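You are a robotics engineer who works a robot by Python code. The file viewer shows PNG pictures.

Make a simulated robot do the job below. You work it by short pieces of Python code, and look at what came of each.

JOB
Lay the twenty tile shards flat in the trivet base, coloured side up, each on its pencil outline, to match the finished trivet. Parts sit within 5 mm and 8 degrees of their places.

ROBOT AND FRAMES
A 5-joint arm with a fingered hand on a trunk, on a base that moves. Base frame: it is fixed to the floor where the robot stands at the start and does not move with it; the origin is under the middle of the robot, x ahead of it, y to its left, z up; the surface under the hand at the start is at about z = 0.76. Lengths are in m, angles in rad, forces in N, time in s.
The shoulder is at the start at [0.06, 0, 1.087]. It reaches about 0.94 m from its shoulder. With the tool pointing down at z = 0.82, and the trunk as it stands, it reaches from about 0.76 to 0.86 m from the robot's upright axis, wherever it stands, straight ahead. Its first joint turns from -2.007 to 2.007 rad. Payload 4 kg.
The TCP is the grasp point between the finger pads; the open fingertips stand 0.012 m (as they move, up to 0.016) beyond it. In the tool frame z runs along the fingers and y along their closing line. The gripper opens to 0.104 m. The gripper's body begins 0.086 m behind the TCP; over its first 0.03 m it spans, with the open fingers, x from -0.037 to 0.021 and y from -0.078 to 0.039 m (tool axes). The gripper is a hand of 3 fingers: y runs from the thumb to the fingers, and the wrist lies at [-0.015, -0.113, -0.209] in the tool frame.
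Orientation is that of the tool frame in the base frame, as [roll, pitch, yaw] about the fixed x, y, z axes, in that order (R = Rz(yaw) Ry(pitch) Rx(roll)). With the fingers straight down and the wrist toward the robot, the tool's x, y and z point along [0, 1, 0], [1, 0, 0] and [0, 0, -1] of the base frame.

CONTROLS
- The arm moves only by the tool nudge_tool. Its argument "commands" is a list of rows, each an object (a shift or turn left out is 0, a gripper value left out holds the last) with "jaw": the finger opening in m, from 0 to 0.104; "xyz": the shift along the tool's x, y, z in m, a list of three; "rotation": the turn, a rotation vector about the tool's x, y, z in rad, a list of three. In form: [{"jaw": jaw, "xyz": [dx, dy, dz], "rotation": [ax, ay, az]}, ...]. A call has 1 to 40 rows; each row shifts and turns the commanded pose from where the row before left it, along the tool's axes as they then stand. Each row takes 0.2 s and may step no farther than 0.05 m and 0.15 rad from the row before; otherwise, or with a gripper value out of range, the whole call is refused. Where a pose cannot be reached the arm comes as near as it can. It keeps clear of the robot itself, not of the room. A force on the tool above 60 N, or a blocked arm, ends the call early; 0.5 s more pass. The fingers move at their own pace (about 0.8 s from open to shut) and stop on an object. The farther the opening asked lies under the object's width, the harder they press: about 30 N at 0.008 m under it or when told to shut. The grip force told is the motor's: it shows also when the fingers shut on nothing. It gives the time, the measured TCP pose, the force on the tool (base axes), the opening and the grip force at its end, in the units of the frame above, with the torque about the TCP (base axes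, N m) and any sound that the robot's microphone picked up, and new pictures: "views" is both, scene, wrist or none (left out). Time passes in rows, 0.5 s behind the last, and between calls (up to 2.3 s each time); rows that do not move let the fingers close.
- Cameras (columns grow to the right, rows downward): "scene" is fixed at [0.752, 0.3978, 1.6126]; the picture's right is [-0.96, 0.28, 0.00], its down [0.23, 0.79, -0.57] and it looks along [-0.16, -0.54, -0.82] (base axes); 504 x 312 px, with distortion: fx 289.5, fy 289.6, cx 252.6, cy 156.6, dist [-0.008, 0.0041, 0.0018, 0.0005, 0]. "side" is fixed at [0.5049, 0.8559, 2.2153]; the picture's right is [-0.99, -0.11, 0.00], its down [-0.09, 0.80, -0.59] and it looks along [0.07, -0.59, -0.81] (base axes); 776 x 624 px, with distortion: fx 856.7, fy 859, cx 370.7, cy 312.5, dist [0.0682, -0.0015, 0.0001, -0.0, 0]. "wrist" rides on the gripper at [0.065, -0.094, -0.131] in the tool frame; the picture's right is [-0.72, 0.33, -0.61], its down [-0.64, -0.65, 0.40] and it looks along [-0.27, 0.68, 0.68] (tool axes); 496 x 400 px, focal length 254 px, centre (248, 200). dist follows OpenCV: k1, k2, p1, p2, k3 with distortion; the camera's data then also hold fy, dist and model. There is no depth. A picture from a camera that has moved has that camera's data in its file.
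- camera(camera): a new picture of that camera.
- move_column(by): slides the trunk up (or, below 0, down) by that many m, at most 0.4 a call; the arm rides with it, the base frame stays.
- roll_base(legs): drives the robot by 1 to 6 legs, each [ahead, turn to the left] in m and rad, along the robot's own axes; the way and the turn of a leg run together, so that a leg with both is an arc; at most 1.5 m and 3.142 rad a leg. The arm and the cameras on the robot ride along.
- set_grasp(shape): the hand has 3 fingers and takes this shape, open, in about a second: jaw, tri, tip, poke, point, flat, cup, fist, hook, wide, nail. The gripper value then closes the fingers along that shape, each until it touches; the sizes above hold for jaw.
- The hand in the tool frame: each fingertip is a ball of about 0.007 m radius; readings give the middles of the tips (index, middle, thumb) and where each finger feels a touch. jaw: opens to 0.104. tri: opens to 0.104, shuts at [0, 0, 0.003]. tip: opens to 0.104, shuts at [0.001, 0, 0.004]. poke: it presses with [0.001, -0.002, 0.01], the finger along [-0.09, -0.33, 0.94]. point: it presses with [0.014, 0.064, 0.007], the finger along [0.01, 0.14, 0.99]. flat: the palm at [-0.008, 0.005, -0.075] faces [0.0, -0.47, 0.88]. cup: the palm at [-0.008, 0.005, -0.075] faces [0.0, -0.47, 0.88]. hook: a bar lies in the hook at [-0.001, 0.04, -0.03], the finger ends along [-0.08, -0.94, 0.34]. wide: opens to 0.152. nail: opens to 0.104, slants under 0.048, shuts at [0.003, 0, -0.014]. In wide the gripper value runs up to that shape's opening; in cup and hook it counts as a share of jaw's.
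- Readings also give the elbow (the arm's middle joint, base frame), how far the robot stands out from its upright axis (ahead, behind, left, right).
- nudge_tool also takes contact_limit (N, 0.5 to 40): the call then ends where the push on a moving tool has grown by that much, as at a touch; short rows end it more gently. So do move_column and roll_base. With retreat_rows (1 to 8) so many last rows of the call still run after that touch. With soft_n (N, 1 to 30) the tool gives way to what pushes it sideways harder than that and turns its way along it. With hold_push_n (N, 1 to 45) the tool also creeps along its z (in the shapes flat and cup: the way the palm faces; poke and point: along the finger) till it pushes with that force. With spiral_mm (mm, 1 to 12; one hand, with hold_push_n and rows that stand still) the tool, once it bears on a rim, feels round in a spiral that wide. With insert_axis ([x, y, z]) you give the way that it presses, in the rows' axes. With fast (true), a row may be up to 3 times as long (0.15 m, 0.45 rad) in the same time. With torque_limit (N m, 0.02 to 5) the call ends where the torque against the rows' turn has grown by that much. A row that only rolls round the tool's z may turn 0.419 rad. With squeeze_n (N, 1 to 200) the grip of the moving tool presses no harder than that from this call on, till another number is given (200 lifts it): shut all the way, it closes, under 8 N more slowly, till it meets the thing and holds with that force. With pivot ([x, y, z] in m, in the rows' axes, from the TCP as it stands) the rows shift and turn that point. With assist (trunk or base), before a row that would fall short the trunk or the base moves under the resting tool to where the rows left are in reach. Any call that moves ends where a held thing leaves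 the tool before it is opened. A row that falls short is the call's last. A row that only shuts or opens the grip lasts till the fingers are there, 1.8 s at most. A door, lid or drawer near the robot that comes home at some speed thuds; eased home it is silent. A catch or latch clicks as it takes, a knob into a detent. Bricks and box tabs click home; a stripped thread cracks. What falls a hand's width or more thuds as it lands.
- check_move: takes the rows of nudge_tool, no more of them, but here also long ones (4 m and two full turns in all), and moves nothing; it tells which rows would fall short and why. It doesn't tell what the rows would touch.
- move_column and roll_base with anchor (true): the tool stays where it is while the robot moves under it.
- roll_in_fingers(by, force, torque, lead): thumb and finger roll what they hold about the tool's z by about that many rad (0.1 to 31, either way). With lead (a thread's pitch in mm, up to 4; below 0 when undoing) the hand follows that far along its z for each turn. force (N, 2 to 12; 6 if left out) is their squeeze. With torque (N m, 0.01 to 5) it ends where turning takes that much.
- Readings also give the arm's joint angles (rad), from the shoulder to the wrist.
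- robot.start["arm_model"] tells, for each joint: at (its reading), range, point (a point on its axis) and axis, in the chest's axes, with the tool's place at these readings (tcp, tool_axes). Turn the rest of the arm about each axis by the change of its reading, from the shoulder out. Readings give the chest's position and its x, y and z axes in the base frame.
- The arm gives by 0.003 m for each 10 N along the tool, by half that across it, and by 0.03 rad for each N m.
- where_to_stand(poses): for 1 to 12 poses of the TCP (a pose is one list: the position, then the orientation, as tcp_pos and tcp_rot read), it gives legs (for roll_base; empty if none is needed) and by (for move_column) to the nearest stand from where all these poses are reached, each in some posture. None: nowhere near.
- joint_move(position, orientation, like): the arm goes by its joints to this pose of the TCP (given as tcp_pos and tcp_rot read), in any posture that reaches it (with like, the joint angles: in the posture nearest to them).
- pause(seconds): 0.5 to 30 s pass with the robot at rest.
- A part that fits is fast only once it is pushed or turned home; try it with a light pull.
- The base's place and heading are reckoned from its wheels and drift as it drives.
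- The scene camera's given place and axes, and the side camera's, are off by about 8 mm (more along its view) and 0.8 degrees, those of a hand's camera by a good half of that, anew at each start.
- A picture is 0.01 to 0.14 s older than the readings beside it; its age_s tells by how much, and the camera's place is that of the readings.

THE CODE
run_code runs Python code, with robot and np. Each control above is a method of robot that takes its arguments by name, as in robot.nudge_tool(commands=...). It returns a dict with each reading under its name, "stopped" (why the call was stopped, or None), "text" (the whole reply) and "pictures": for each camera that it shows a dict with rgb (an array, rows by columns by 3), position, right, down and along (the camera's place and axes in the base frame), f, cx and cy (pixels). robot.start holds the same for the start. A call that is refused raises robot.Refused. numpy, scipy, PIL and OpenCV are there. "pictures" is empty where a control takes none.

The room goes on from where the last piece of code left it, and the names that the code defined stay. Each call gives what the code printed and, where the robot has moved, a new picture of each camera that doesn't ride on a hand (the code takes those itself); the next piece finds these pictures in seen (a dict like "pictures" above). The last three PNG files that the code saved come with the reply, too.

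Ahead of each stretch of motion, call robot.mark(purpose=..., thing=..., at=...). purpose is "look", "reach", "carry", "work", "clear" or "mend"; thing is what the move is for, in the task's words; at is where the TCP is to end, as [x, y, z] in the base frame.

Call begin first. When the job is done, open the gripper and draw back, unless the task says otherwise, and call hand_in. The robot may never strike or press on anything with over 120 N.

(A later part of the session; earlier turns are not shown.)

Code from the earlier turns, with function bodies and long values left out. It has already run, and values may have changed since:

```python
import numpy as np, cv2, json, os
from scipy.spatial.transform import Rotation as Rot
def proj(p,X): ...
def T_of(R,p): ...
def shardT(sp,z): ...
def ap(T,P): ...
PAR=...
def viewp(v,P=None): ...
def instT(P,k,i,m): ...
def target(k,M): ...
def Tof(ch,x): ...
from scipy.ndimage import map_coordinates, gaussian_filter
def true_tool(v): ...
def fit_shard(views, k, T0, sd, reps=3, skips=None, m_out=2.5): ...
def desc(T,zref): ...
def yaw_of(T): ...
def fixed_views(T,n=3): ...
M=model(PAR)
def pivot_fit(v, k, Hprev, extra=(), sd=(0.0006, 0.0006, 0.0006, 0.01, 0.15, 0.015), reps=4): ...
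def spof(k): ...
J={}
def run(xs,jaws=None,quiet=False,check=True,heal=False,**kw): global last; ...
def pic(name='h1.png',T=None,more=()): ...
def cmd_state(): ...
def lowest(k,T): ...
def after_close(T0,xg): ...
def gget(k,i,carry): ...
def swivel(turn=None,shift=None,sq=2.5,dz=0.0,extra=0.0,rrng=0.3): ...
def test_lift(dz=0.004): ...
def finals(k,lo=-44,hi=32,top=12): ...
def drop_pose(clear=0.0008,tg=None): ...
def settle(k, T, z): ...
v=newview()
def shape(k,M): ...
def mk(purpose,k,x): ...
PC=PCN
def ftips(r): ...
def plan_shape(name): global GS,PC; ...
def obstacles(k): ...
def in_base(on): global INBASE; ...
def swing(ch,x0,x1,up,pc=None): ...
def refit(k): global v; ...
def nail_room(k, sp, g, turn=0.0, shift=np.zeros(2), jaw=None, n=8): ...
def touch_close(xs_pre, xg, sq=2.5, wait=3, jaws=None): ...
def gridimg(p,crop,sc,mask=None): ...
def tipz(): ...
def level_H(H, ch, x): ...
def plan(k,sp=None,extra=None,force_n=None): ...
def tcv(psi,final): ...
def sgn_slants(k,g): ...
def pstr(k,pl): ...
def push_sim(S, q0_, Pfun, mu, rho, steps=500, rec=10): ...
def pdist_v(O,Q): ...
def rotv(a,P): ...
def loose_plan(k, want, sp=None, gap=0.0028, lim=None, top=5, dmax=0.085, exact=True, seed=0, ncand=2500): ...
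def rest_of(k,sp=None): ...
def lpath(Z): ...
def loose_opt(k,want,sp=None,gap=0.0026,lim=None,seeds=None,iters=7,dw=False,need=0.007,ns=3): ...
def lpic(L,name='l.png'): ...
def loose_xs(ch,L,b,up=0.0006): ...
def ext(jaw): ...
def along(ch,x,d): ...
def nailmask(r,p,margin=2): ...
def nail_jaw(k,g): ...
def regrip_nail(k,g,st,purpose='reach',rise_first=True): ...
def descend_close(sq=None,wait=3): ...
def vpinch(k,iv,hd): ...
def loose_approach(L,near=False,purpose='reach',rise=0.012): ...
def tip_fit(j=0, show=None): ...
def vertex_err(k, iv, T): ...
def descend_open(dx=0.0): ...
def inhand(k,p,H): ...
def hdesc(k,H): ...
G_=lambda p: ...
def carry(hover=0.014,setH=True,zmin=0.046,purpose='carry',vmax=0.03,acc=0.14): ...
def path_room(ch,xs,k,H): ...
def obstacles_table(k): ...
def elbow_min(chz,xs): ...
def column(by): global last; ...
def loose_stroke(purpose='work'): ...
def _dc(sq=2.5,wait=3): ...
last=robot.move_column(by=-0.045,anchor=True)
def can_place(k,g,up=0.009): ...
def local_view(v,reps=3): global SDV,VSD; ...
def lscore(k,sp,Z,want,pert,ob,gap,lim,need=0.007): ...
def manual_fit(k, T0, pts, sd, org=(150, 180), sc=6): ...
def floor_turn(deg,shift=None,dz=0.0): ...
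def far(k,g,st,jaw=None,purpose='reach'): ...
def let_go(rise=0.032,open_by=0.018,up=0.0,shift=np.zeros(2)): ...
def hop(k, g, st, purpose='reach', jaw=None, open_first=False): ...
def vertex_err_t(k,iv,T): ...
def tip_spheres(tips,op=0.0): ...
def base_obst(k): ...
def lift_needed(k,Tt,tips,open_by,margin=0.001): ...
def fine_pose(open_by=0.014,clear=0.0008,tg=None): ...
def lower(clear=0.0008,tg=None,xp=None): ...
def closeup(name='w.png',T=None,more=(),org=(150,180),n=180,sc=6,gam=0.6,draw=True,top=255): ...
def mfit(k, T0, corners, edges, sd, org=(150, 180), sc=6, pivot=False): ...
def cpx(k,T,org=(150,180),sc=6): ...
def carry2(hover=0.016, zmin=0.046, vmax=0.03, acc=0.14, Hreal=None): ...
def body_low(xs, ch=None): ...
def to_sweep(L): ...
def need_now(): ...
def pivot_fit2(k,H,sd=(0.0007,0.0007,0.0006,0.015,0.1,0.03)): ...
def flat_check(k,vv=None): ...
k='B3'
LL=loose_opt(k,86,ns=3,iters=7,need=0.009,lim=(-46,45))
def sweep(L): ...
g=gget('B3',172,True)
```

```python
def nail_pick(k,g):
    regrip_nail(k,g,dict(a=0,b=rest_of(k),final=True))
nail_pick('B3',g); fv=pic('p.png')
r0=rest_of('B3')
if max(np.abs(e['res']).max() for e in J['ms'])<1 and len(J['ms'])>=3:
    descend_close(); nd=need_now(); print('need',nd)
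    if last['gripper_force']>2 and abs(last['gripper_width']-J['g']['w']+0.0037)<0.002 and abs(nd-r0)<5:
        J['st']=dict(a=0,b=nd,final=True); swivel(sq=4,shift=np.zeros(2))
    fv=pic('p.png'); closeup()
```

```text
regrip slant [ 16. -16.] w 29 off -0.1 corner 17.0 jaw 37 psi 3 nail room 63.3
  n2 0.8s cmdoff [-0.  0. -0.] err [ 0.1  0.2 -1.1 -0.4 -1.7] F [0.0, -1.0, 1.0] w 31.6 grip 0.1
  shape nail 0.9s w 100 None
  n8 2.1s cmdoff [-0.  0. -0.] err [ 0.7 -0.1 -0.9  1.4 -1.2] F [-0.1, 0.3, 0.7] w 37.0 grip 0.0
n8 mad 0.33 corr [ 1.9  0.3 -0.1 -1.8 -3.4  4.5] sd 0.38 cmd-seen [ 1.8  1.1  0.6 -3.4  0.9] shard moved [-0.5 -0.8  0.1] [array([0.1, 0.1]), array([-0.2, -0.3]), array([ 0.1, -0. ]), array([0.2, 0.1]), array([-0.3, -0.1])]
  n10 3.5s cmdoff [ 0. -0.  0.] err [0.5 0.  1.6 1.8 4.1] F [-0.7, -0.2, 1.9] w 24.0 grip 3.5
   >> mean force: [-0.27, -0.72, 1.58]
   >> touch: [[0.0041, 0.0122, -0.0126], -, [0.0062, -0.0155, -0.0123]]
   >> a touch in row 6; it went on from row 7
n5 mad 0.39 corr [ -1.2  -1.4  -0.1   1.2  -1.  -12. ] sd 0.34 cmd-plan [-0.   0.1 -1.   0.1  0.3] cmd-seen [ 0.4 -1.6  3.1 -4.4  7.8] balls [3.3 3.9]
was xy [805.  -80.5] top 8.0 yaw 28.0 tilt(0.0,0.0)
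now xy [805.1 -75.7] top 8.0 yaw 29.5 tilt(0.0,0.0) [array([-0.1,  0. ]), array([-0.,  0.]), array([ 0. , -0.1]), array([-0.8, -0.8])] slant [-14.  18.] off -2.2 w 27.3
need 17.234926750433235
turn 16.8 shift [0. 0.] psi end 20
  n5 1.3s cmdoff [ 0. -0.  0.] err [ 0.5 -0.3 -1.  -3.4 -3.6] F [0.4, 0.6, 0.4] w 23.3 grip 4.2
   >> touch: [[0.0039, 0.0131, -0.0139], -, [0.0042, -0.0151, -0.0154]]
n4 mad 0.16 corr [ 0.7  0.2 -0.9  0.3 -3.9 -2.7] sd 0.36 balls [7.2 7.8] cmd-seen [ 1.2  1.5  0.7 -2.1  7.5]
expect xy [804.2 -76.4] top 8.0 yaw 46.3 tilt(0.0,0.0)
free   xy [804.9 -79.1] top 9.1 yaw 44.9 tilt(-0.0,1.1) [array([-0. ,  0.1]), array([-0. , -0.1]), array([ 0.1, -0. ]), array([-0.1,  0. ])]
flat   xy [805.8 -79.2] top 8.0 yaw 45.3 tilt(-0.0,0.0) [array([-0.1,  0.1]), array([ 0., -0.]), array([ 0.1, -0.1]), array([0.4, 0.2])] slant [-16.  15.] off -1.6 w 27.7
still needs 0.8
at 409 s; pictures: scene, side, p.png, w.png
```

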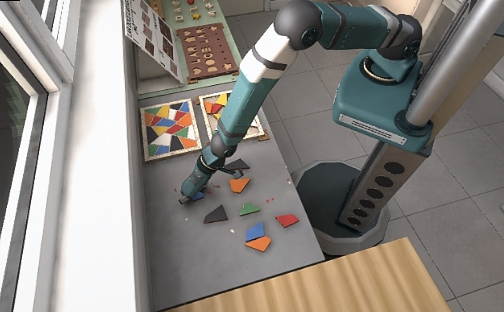

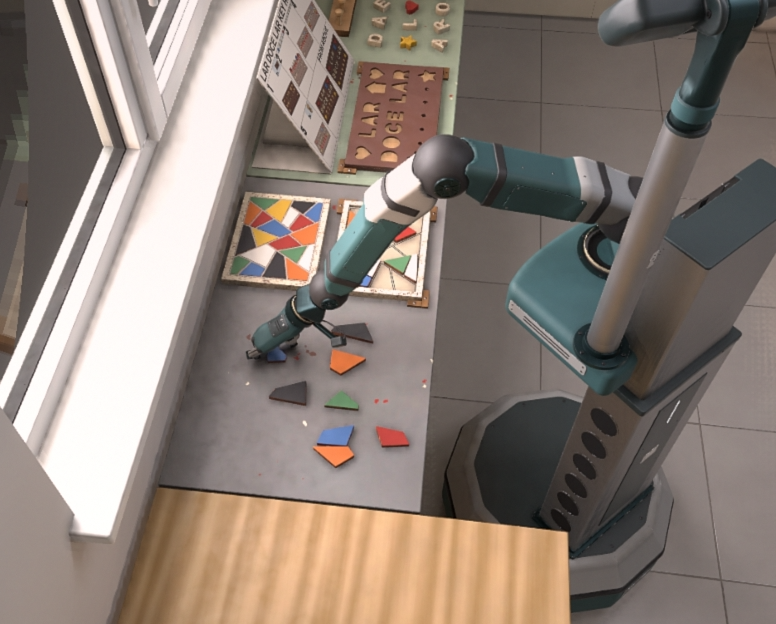

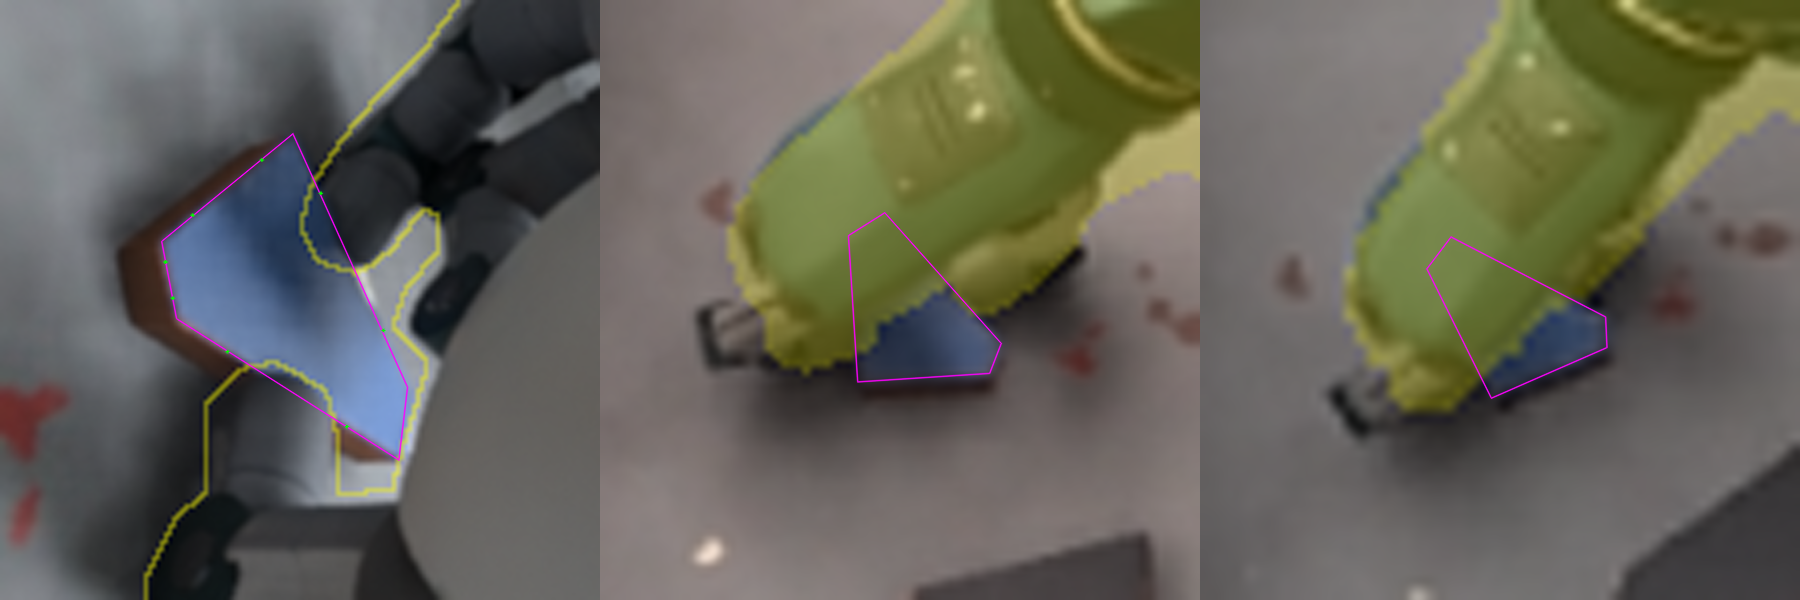

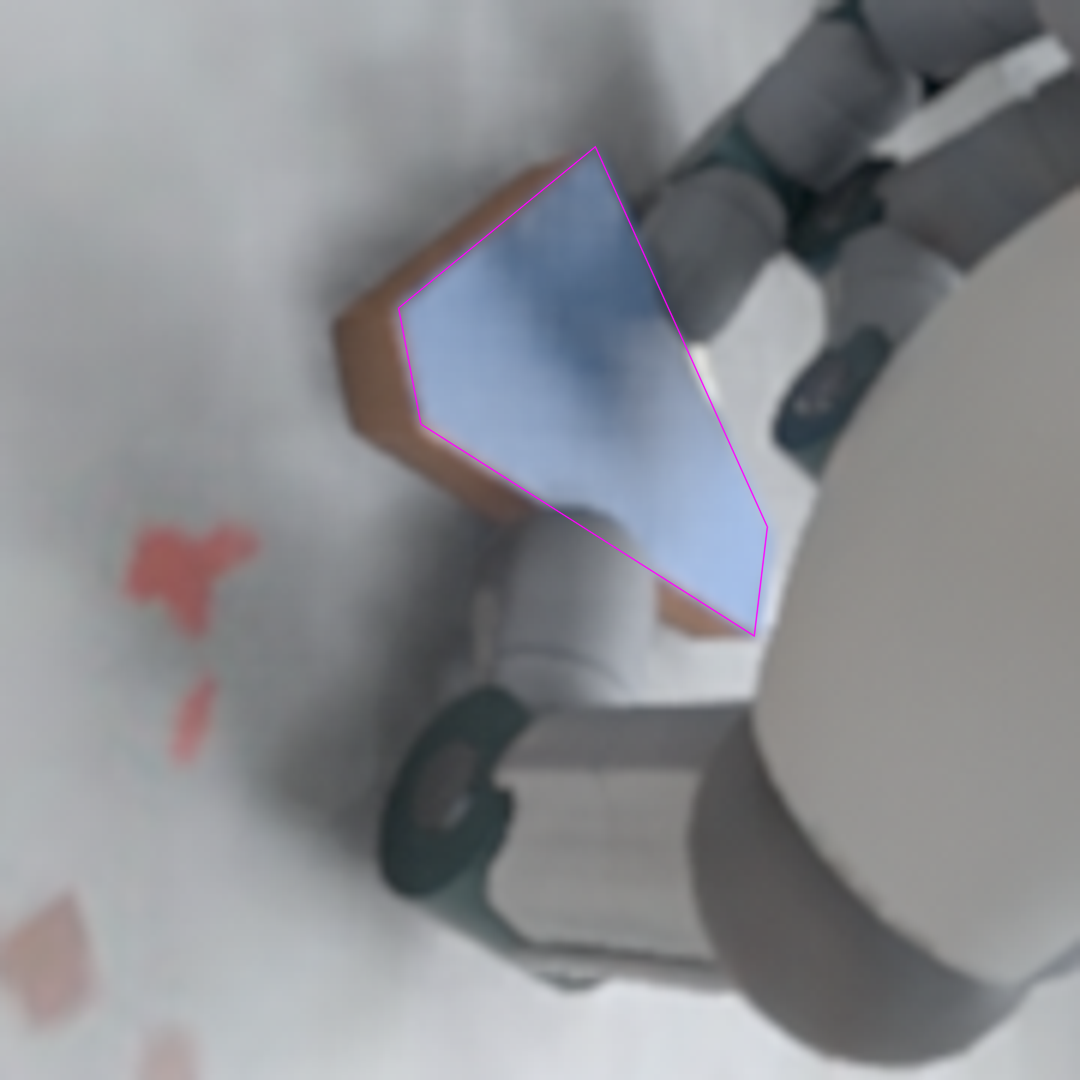

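```python
J['T']=J['Tfree'].copy() if False else J['T']
test_lift(0.005); fv=pic('p.png'); closeup()
```

```text
n2 0.8s cmdoff [-0.  0. -0.] err [ 0.1 -0.3 -0.9 -5.2 -1.9] F [0.7, -0.7, 0.3] w 23.3 grip 4.5
   >> touch: [[0.004, 0.0133, -0.0144], -, [0.0047, -0.0143, -0.0142]]
rigid xy [805.7 -79.5] top 12.9 yaw 45.3 tilt(0.1,-0.2)
fit   xy [805.5 -79.4] top 12.8 yaw 45.1 tilt(-3.1,5.1) [array([-0. ,  0.1]), array([-0. , -0.1]), array([ 0.1, -0.1]), array([-0.1,  0. ])] low 1.9
off target [256.4 374.2  45. ]
slant [-16.  15.] off -1.8 w 27.5
at 410 s; pictures: scene, side, p.png, w.png
```

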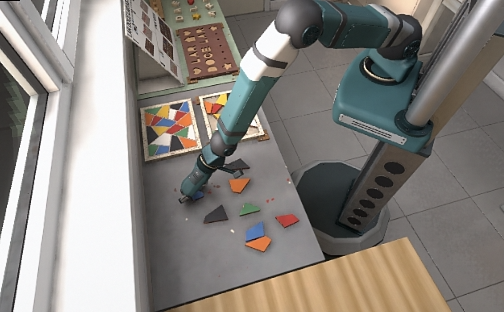

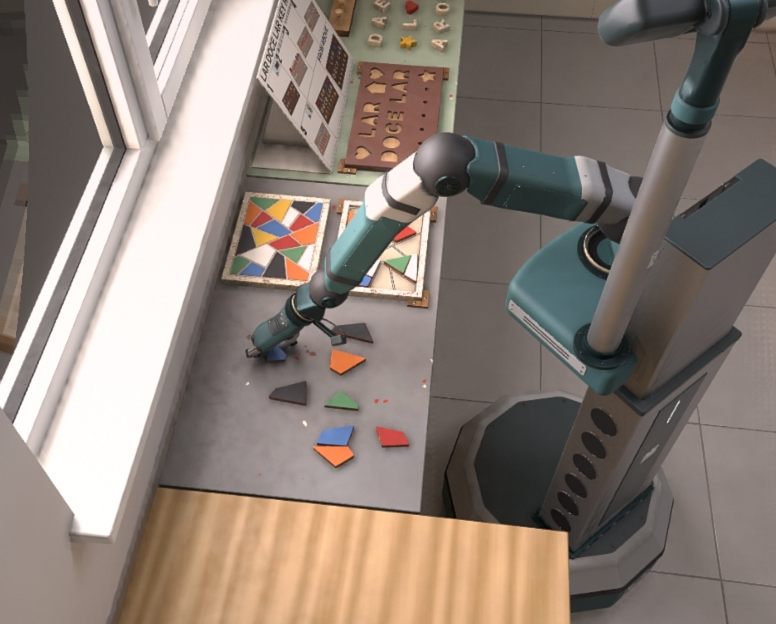

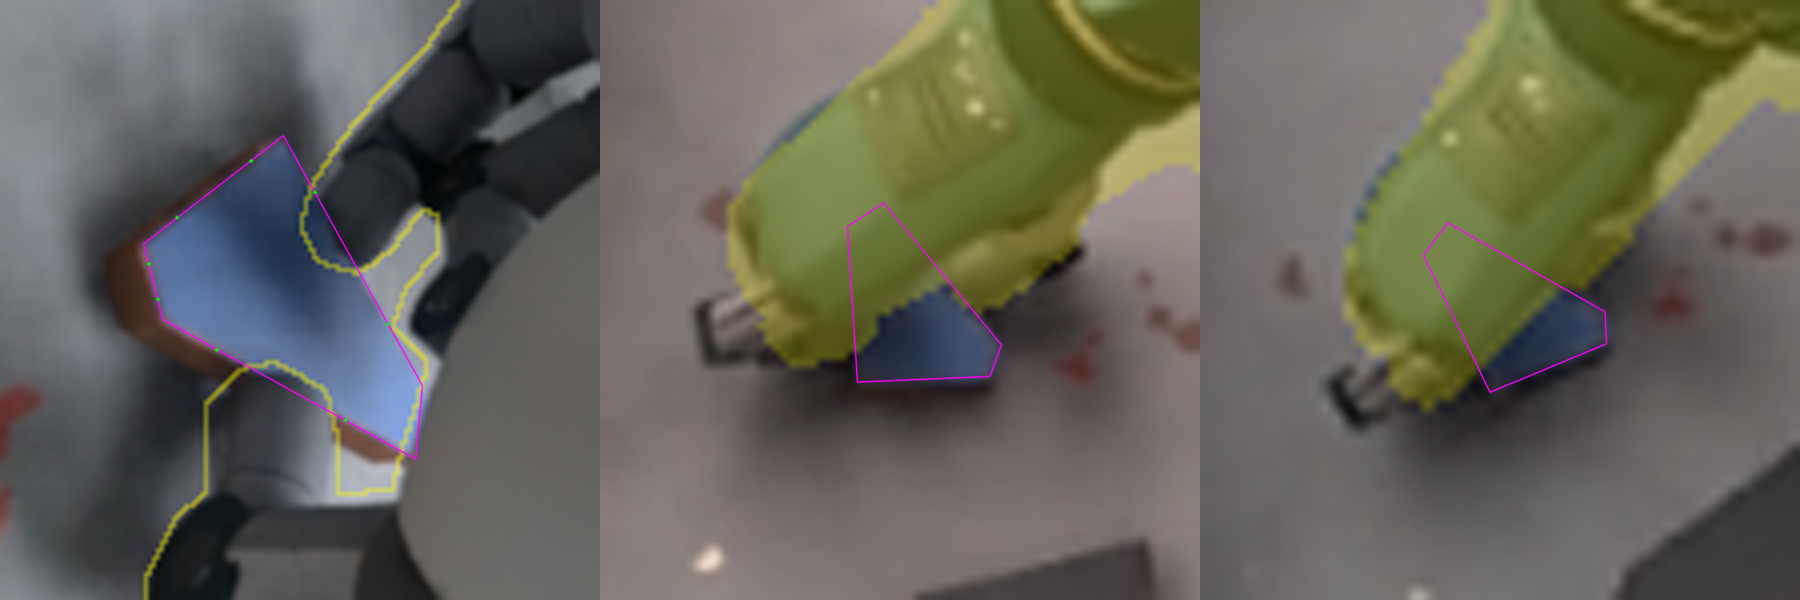

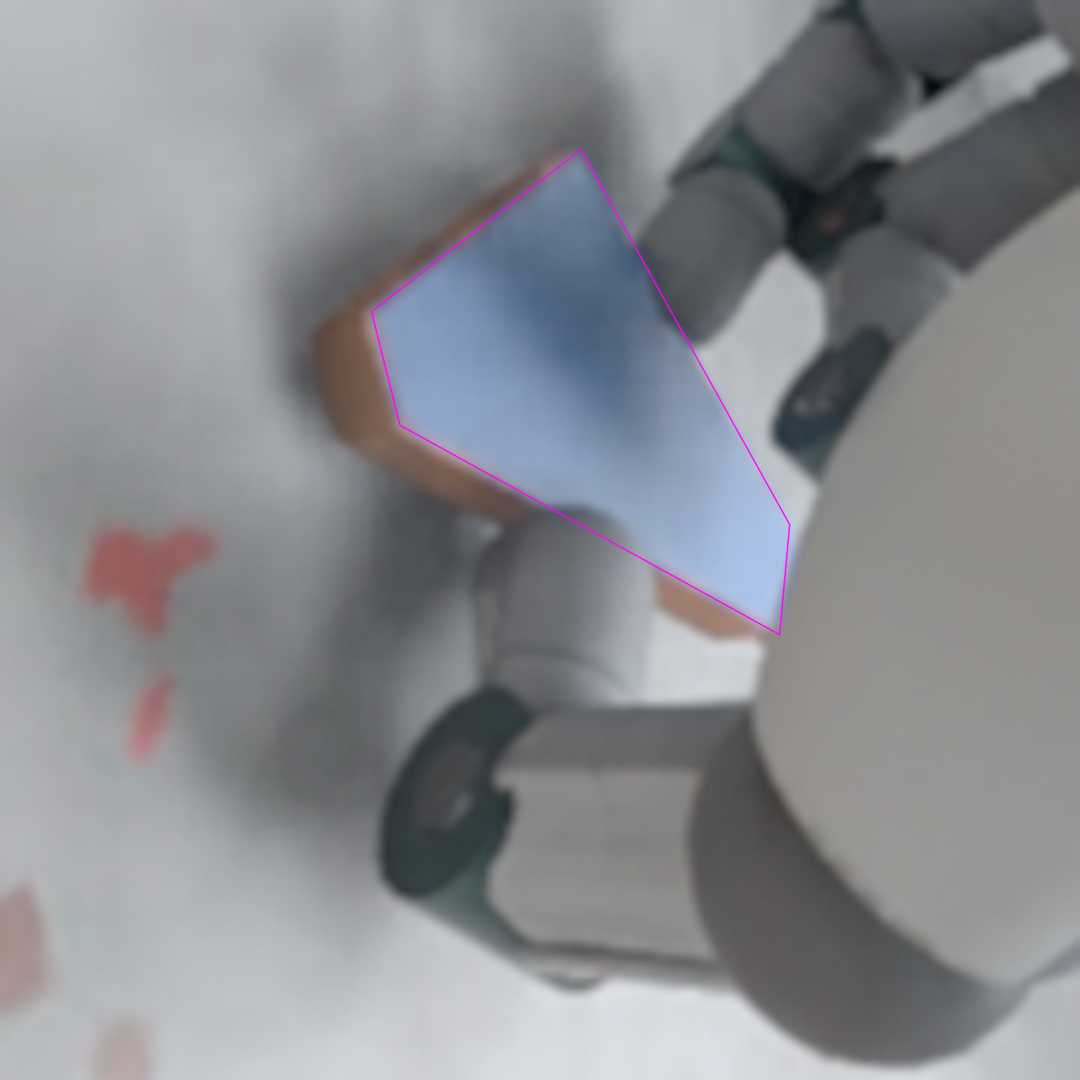

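```python
def reseat(dx,up=0.005,sq=4,open_by=0.008):
    # back to the table, open a little, slide along the shard by dx (tool x, level) and shut
    k=J['k']; ch,xc=cmd_state(); R=Tof(ch,xc)[:3,:3]; n=np.array([-R[1,1],R[0,1]]); n/=np.linalg.norm(n); x0=xc-[0,0,up+0.0003,0,0]; x1=x0+np.r_[n*dx,0,0,0]; T0=settle(k,J['T'],M['zt']); w0=last['gripper_width']
    mk('mend',k,x1); run(np.array([xc,(xc+x0)/2-[0,0,0.001,0,0],x0,x0,x1,x1]),[None,None,None,w0+open_by,None,None],squeeze_n=200)
    x2=x1-[0,0,0.0007,0,0]; run(np.array([x1,x2,x2,x2,x2]),[None,None,0.0,None,None],squeeze_n=sq); after_close(T0,x2); print('need',need_now())
reseat(0.0025); fv=pic('p.png'); closeup()
```

```text
n5 1.8s cmdoff [-0.  0. -0.] err [-0.6 -0.1 -0.4 -3.3  0.6] F [0.5, -0.2, -0.2] w 31.5 grip 0.0
  n4 1.4s cmdoff [-0.  0. -0.] err [ 0.   0.2  0.2 -3.1  0.8] F [1.7, 0.5, 2.2] w 24.8 grip 4.2
   >> mean force: [0.68, -0.2, 2.04]
   >> touch: [[0.0039, 0.0138, -0.012], -, [0.0036, -0.0136, -0.0145]]
n4 mad 0.09 corr [ 0.4  0.1 -1.1 -3.6  2.5 -2.6] sd 0.50 cmd-plan [ 0.1  0.1 -0.2  0.1  0.3] cmd-seen [ 1.9  2.  -0.4  2.4  3. ] balls [7.2 7.6]
was xy [806.  -80.2] top 8.0 yaw 45.1 tilt(0.0,0.0)
now xy [805.1 -78.7] top 8.0 yaw 45.1 tilt(0.0,-0.0) [array([0. , 0.1]), array([-0. , -0.2]), array([0.1, 0. ]), array([-0. ,  0.2])] slant [-16.  16.] off 0.1 w 28.6
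need 0.9427711549507543
at 413 s; pictures: scene, side, p.png, w.png
```

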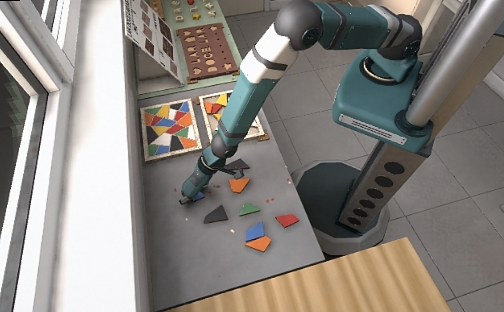

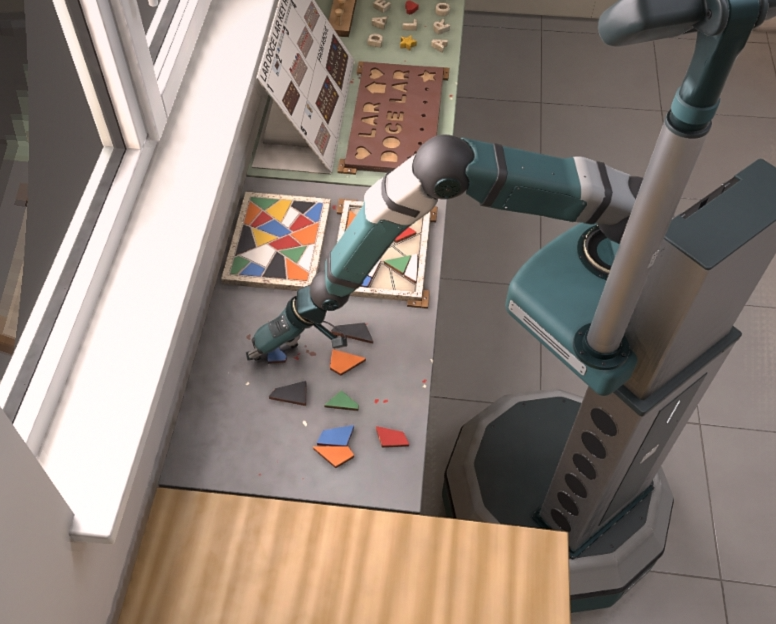

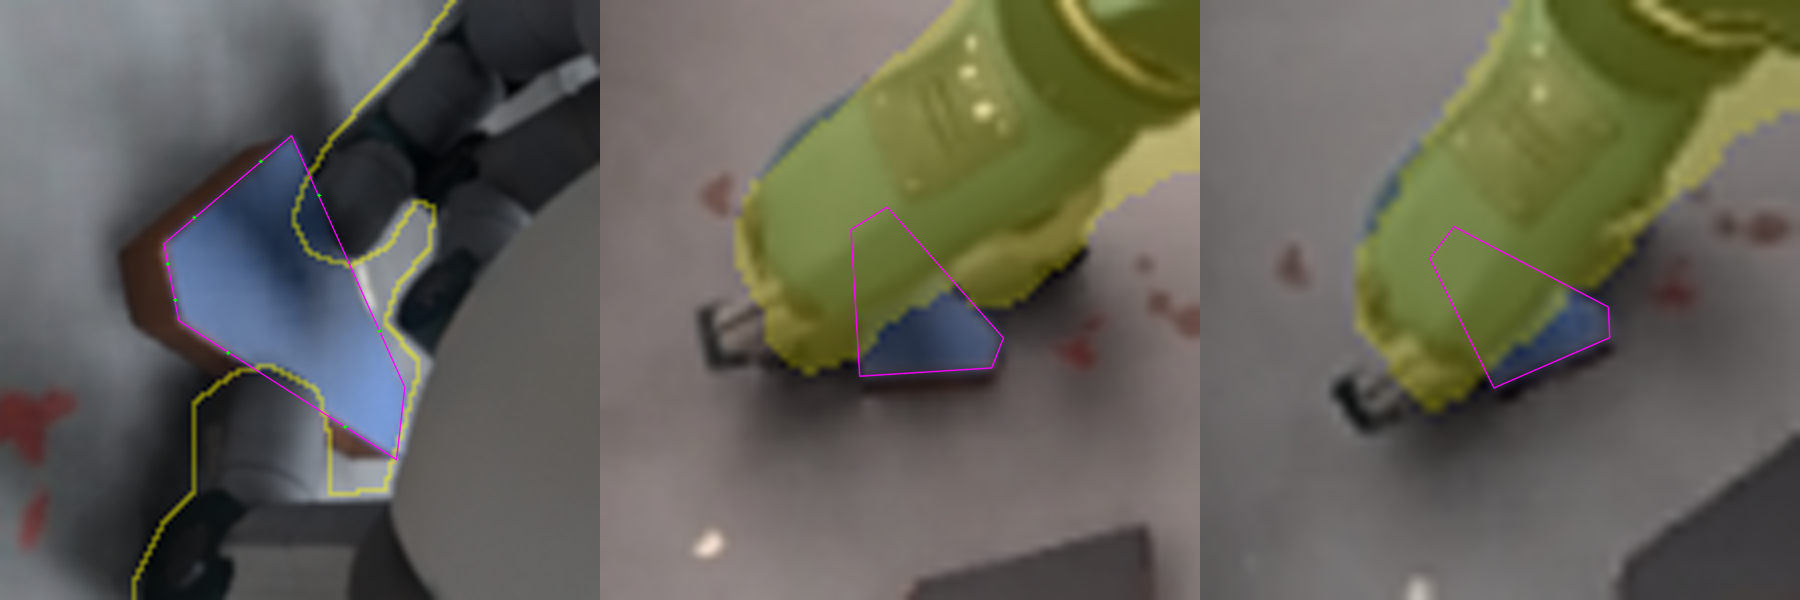

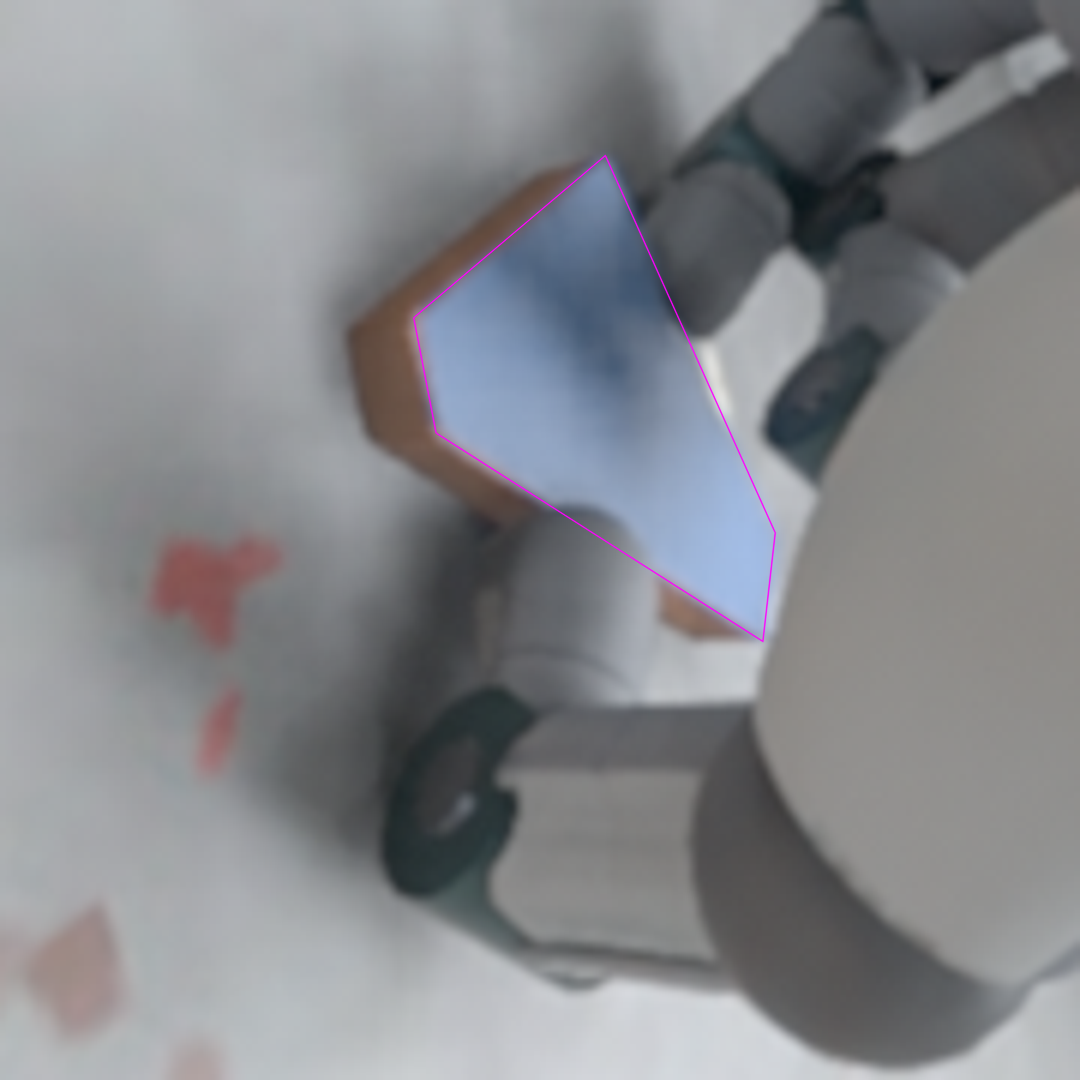

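```python
def featmap(p,k):
    I=gaussian_filter(p['rgb'],(0.6,0.6,0)); R_,G_,B_=I[...,0],I[...,1],I[...,2]; Y=I.mean(2)+10
    f={'R':(R_-np.maximum(G_,B_))/Y,'G':(G_-np.maximum(R_,B_))/Y*2,'B':(B_-R_)/Y,'Y':(np.minimum(R_,G_)-B_)/Y,'O':(R_-B_)/Y,'W':Y/150,'K':-0.6*np.log(Y-5)-1.5*np.maximum(0,(R_-B_)/Y)}[k[0]]
    return f*np.clip(Y/np.percentile(Y,40),0,1) if k[0] in 'ROY' else f
def coarse_hold(k,H):
    S=shape(k,M); pts=[];nr=[]
    for i in range(len(S)):
        a,b=S[i-1],S[i]; n=max(2,int(np.linalg.norm(b-a)/0.002)); t=(np.arange(n)+0.5)/n; pts.append(a+t[:,None]*(b-a)); d=(b-a)/np.linalg.norm(b-a); nr.append(np.repeat([[d[1],-d[0]]],n,0))
    pts=np.vstack(pts); nr=np.vstack(nr); Tt=true_tool(v); vs=[(p,m_.astype(np.float32),featmap(p,k)) for p,m_,_ in [(viewp(v),v['mask'],0.85)]+fixed_views(Tt)]; out=[]
    for a in np.radians(np.arange(-20,21,2)):
        for b in np.radians(np.arange(-4.5,4.6,1.5)):
            R=Rot.from_rotvec([0,a,0]).as_matrix()@Rot.from_rotvec(H[:3,2]*b).as_matrix(); H2=T_of(R,PC-R@PC)@H; T=Tt@H2; Xi,Xo=ap(T,pts-nr*0.0014),ap(T,pts+nr*0.0014); sc=0
            for p,mk_,f in vs:
                ui=proj(p,Xi)[:,::-1].T; uo=proj(p,Xo)[:,::-1].T; ok=(map_coordinates(mk_,ui,order=0,cval=1)<0.5)&(map_coordinates(mk_,uo,order=0,cval=1)<0.5)
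                sc+=(np.clip(map_coordinates(f,ui,order=1)-map_coordinates(f,uo,order=1),-0.4,0.4)*ok).sum()
            out.append((sc,np.degrees(a),np.degrees(b),H2))
    out.sort(key=lambda t:-t[0]); print('coarse swing %.0f twist %.1f'%out[0][1:3]); return out[0][3]
def fit_hand(z):
    k=J['k']; H0=J['H']; H,sd,ms=pivot_fit(v,k,coarse_hold(k,H0),extra=fixed_views(true_tool(v)),sd=(0.0008,0.0007,0.0007,0.015,0.15,0.03)); T=true_tool(v)@H; tg=target(k,M)
    print('rigid',desc(true_tool(v)@H0,z)); print('fit  ',desc(T,z),[(e['vi'],e['res'].round(1).tolist()) for e in ms],'low %.1f'%((lowest(k,T)-z)*1e3)); print('off target',((np.r_[T[:2,3],yaw_of(T)]-tg)*[1e3,1e3,57.3]).round(1))
    J['H']=H; J['T']=T; J['ms']=ms
print(can_place('B3',J['g']))
carry(hover=0.017); fv=pic('p.png',more=[('B3',shardT(target('B3',M),M['zf']+M['th']+0.017))]); closeup(); xp=drop_pose()
```

```text
True
plan xy [ 548.9 -453.4] top 25.0 yaw -0.2 tilt(0.1,0.4)
least room under the shard on the way 10.4
  n23 5.0s cmdoff [-0.  0. -0.] err [ 0.1  1.   0.8 -1.7  4.7] F [0.1, 0.6, -1.1] w 24.4 grip 3.8
   >> touch: [[0.0032, 0.0139, -0.0139], -, [0.0042, -0.014, -0.0152]]
n37 mad 0.43 corr [-0.6  0.9  1.1  4.   1.2 -0.1] sd 0.15 cmd-seen [ 1.1 -0.   2.3  1.6  2.2]
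coarse swing 4 twist 1.5
rigid xy [ 548.1 -453.1] top 24.5 yaw 0.1 tilt(-0.0,0.4)
fit   xy [ 548.2 -452.9] top 24.2 yaw 0.0 tilt(0.5,-0.3) [(0, [-0.1, 0.1]), (0, [-0.1, 0.1]), (0, [-0.0, -0.1]), (0, [-0.1, -1.0]), (1, [-0.5, -0.6]), (2, [-0.7, -0.8])] low 16.0
off target [-1.   0.7 -0.1]
gaps {'R2': np.float64(2.5), 'K2': np.float64(3.3), 'rimx': np.float64(2.0), 'rimy': np.float64(3.7)}
aim [-0.3  0.2 -0.2] plan xy [ 548.9 -453.4] top 16.5 yaw -0.2 tilt(0.0,0.1) under tips [['K2'], ['rim']] tip lows [8.8 8.5]
at 418 s; pictures: scene, side, p.png, w.png
```

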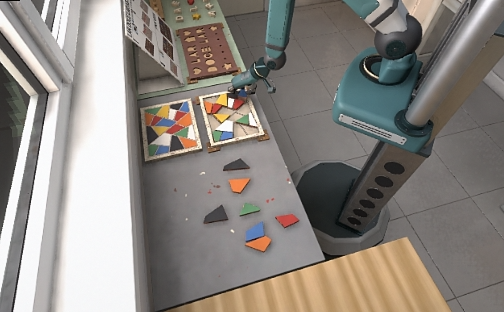

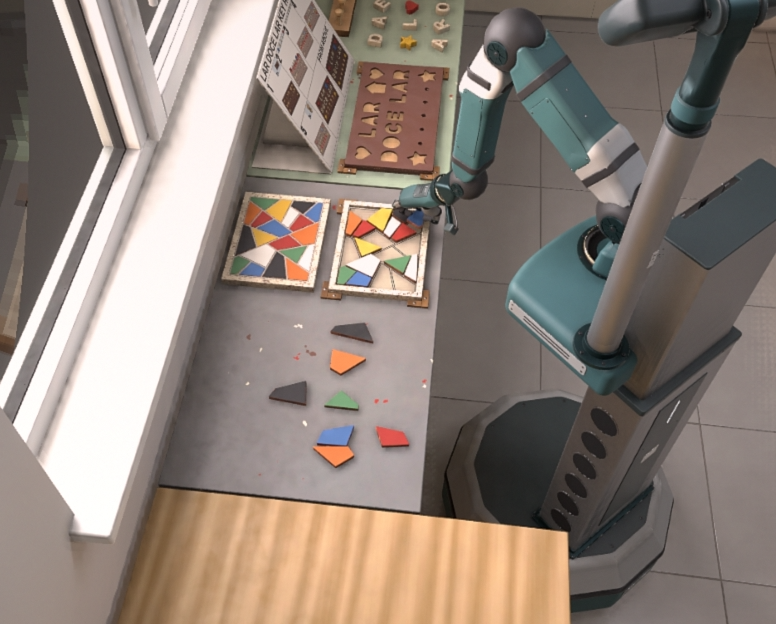

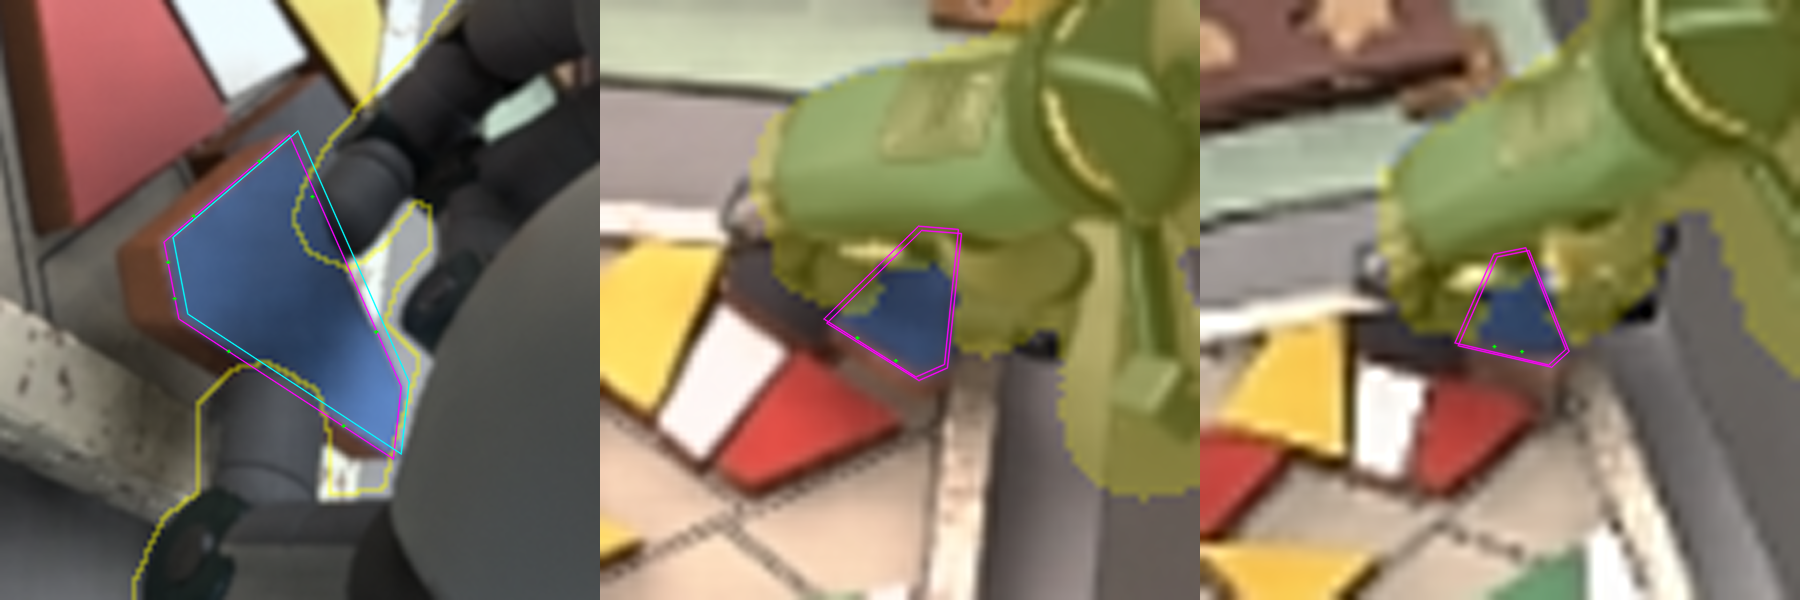

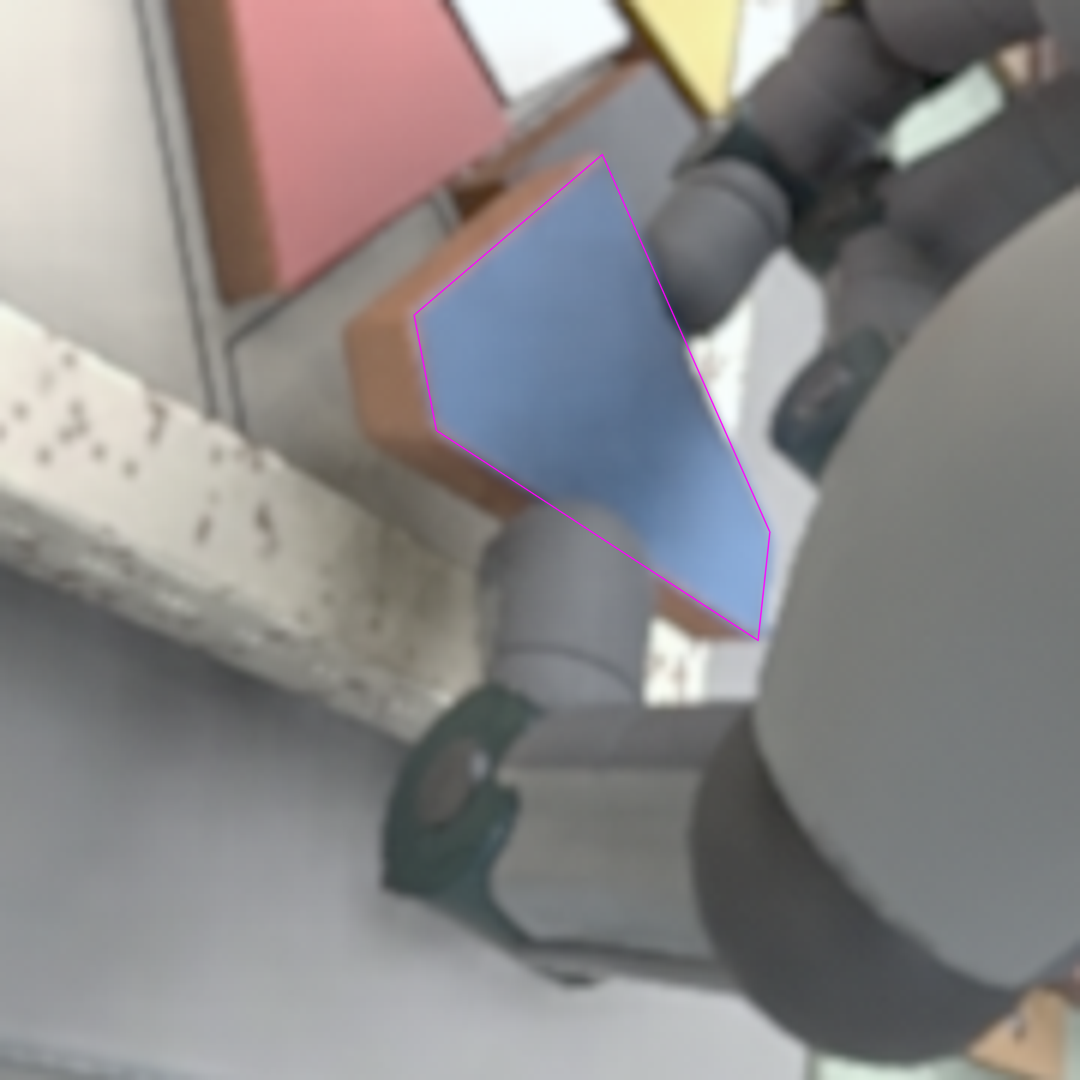

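```python
lower(clear=0.0013); fv=pic('p.png',more=[('B3',shardT(target('B3',M),J['T'][2,3]))])
```

```text
aim [-0.3  0.2 -0.2] plan xy [ 548.9 -453.4] top 17.0 yaw -0.2 tilt(0.0,0.1) under tips [['K2'], ['rim']] tip lows [9.3 9. ]
move [  0.8  -0.2  -8.  -10.3   4.1]
  n2 0.9s cmdoff [ 0. -0.  0.] err [0.  0.3 0.3 2.4 2.1] F [0.4, 0.2, 0.1] w 24.4 grip 3.2
   >> touch: [[0.0048, 0.0137, -0.0141], -, [0.0038, -0.0145, -0.0156]]
n37 mad 0.38 corr [-0.7  1.5  0.8  4.5 -0.6 -0.3] sd 0.15 cmd-seen [ 1.6  0.3  1.9 -0.9  4. ]
coarse swing -2 twist -1.5
rigid xy [ 548.5 -453.3] top 16.6 yaw -0.1 tilt(0.0,-0.1)
fit   xy [ 548.4 -453. ] top 17.0 yaw -0.1 tilt(-0.7,-0.0) [(0, [0.0, 0.0]), (0, [-0.0, 0.0]), (0, [0.0, -0.0]), (0, [-0.3, 0.7]), (1, [-0.7, -0.6]), (2, [0.2, 0.3])] low 8.8
off target [-0.7  0.6 -0.2]
tip lows [8.9 8.6] gaps {'R2': np.float64(2.5), 'K2': np.float64(3.1), 'rimx': np.float64(2.2), 'rimy': np.float64(3.6)}
at 419 s; pictures: scene, side, p.png
```

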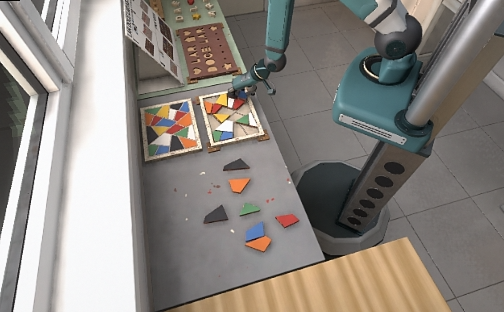

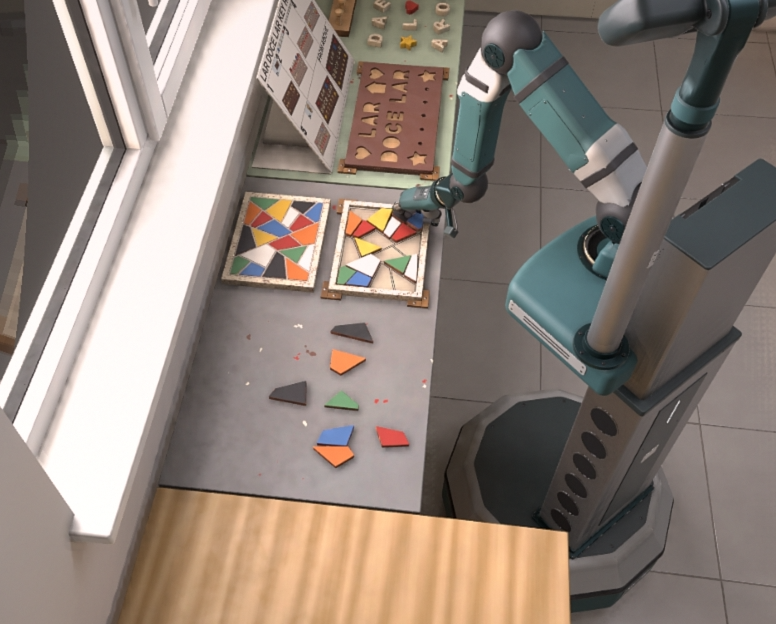

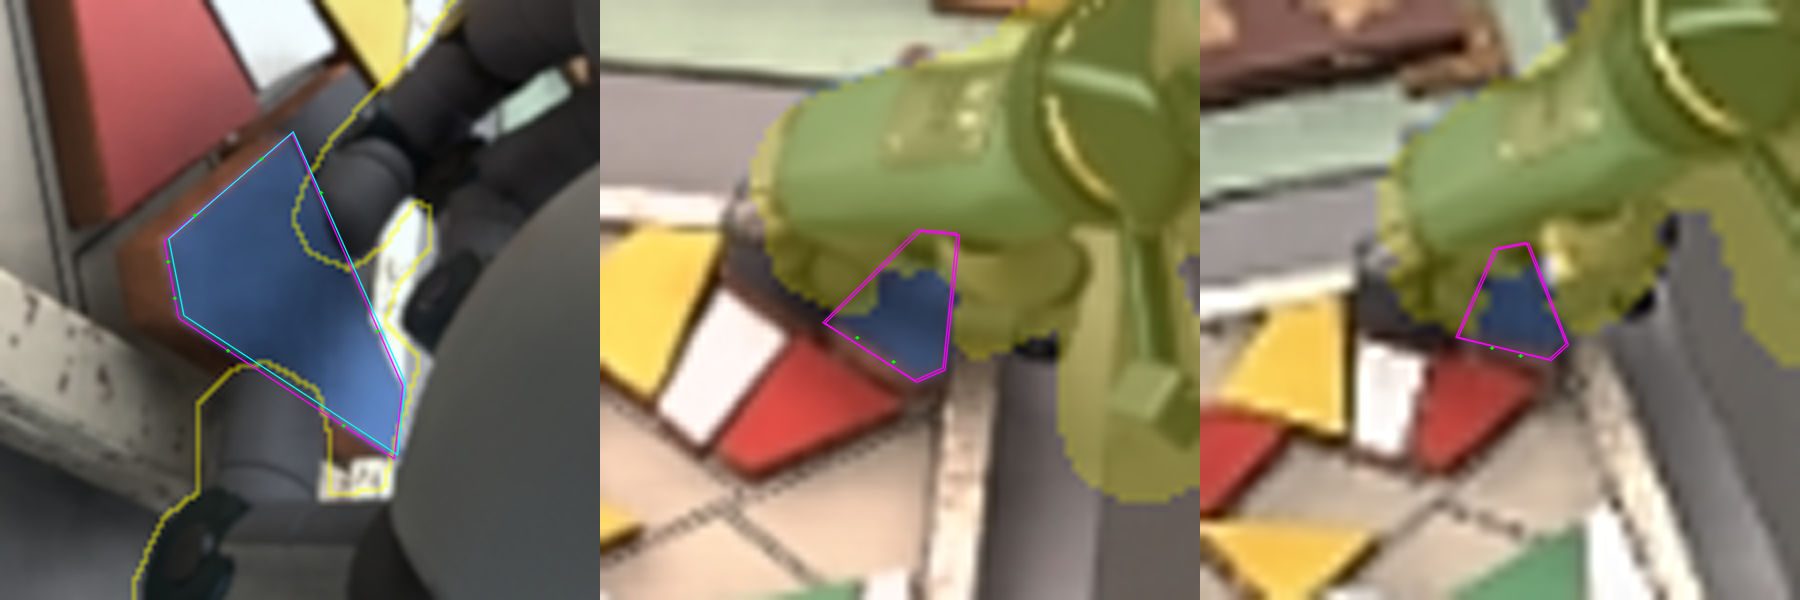

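```python
let_go(rise=0.034,open_by=0.018,shift=np.array([0.0002,-0.0007])); closeup(); flat_check('B3')
```

```text
n7 2.4s cmdoff [ 0. -1.  0.] err [ 0.3 -0.7  1.3  2.3 -0.8] F [-0.9, 0.4, 0.6] w 43.5 grip 0.2
n46 mad 0.42 corr [ 0.2  1.3  0.1  2.1  1.6 -0.1] sd 0.15
PLACED B3 off [-0.5  2.4 -1.9] [array([-0.2, -0.1]), array([-0.1, -0. ]), array([-0.1, -0.9]), array([-0.2, -0.1]), array([-0.5, -0.1])]
gaps {'R2': np.float64(1.3), 'K2': np.float64(3.6), 'rimx': np.float64(1.5), 'rimy': np.float64(5.4)}
B3 xy [ 548.2 -450.5] top 9.0 yaw -1.8 tilt(0.9,-1.1) sd [0.2 0.3 0.4 0.3 0.3 0.3] 11
at 421 s; pictures: scene, side, p.png, w.png
```

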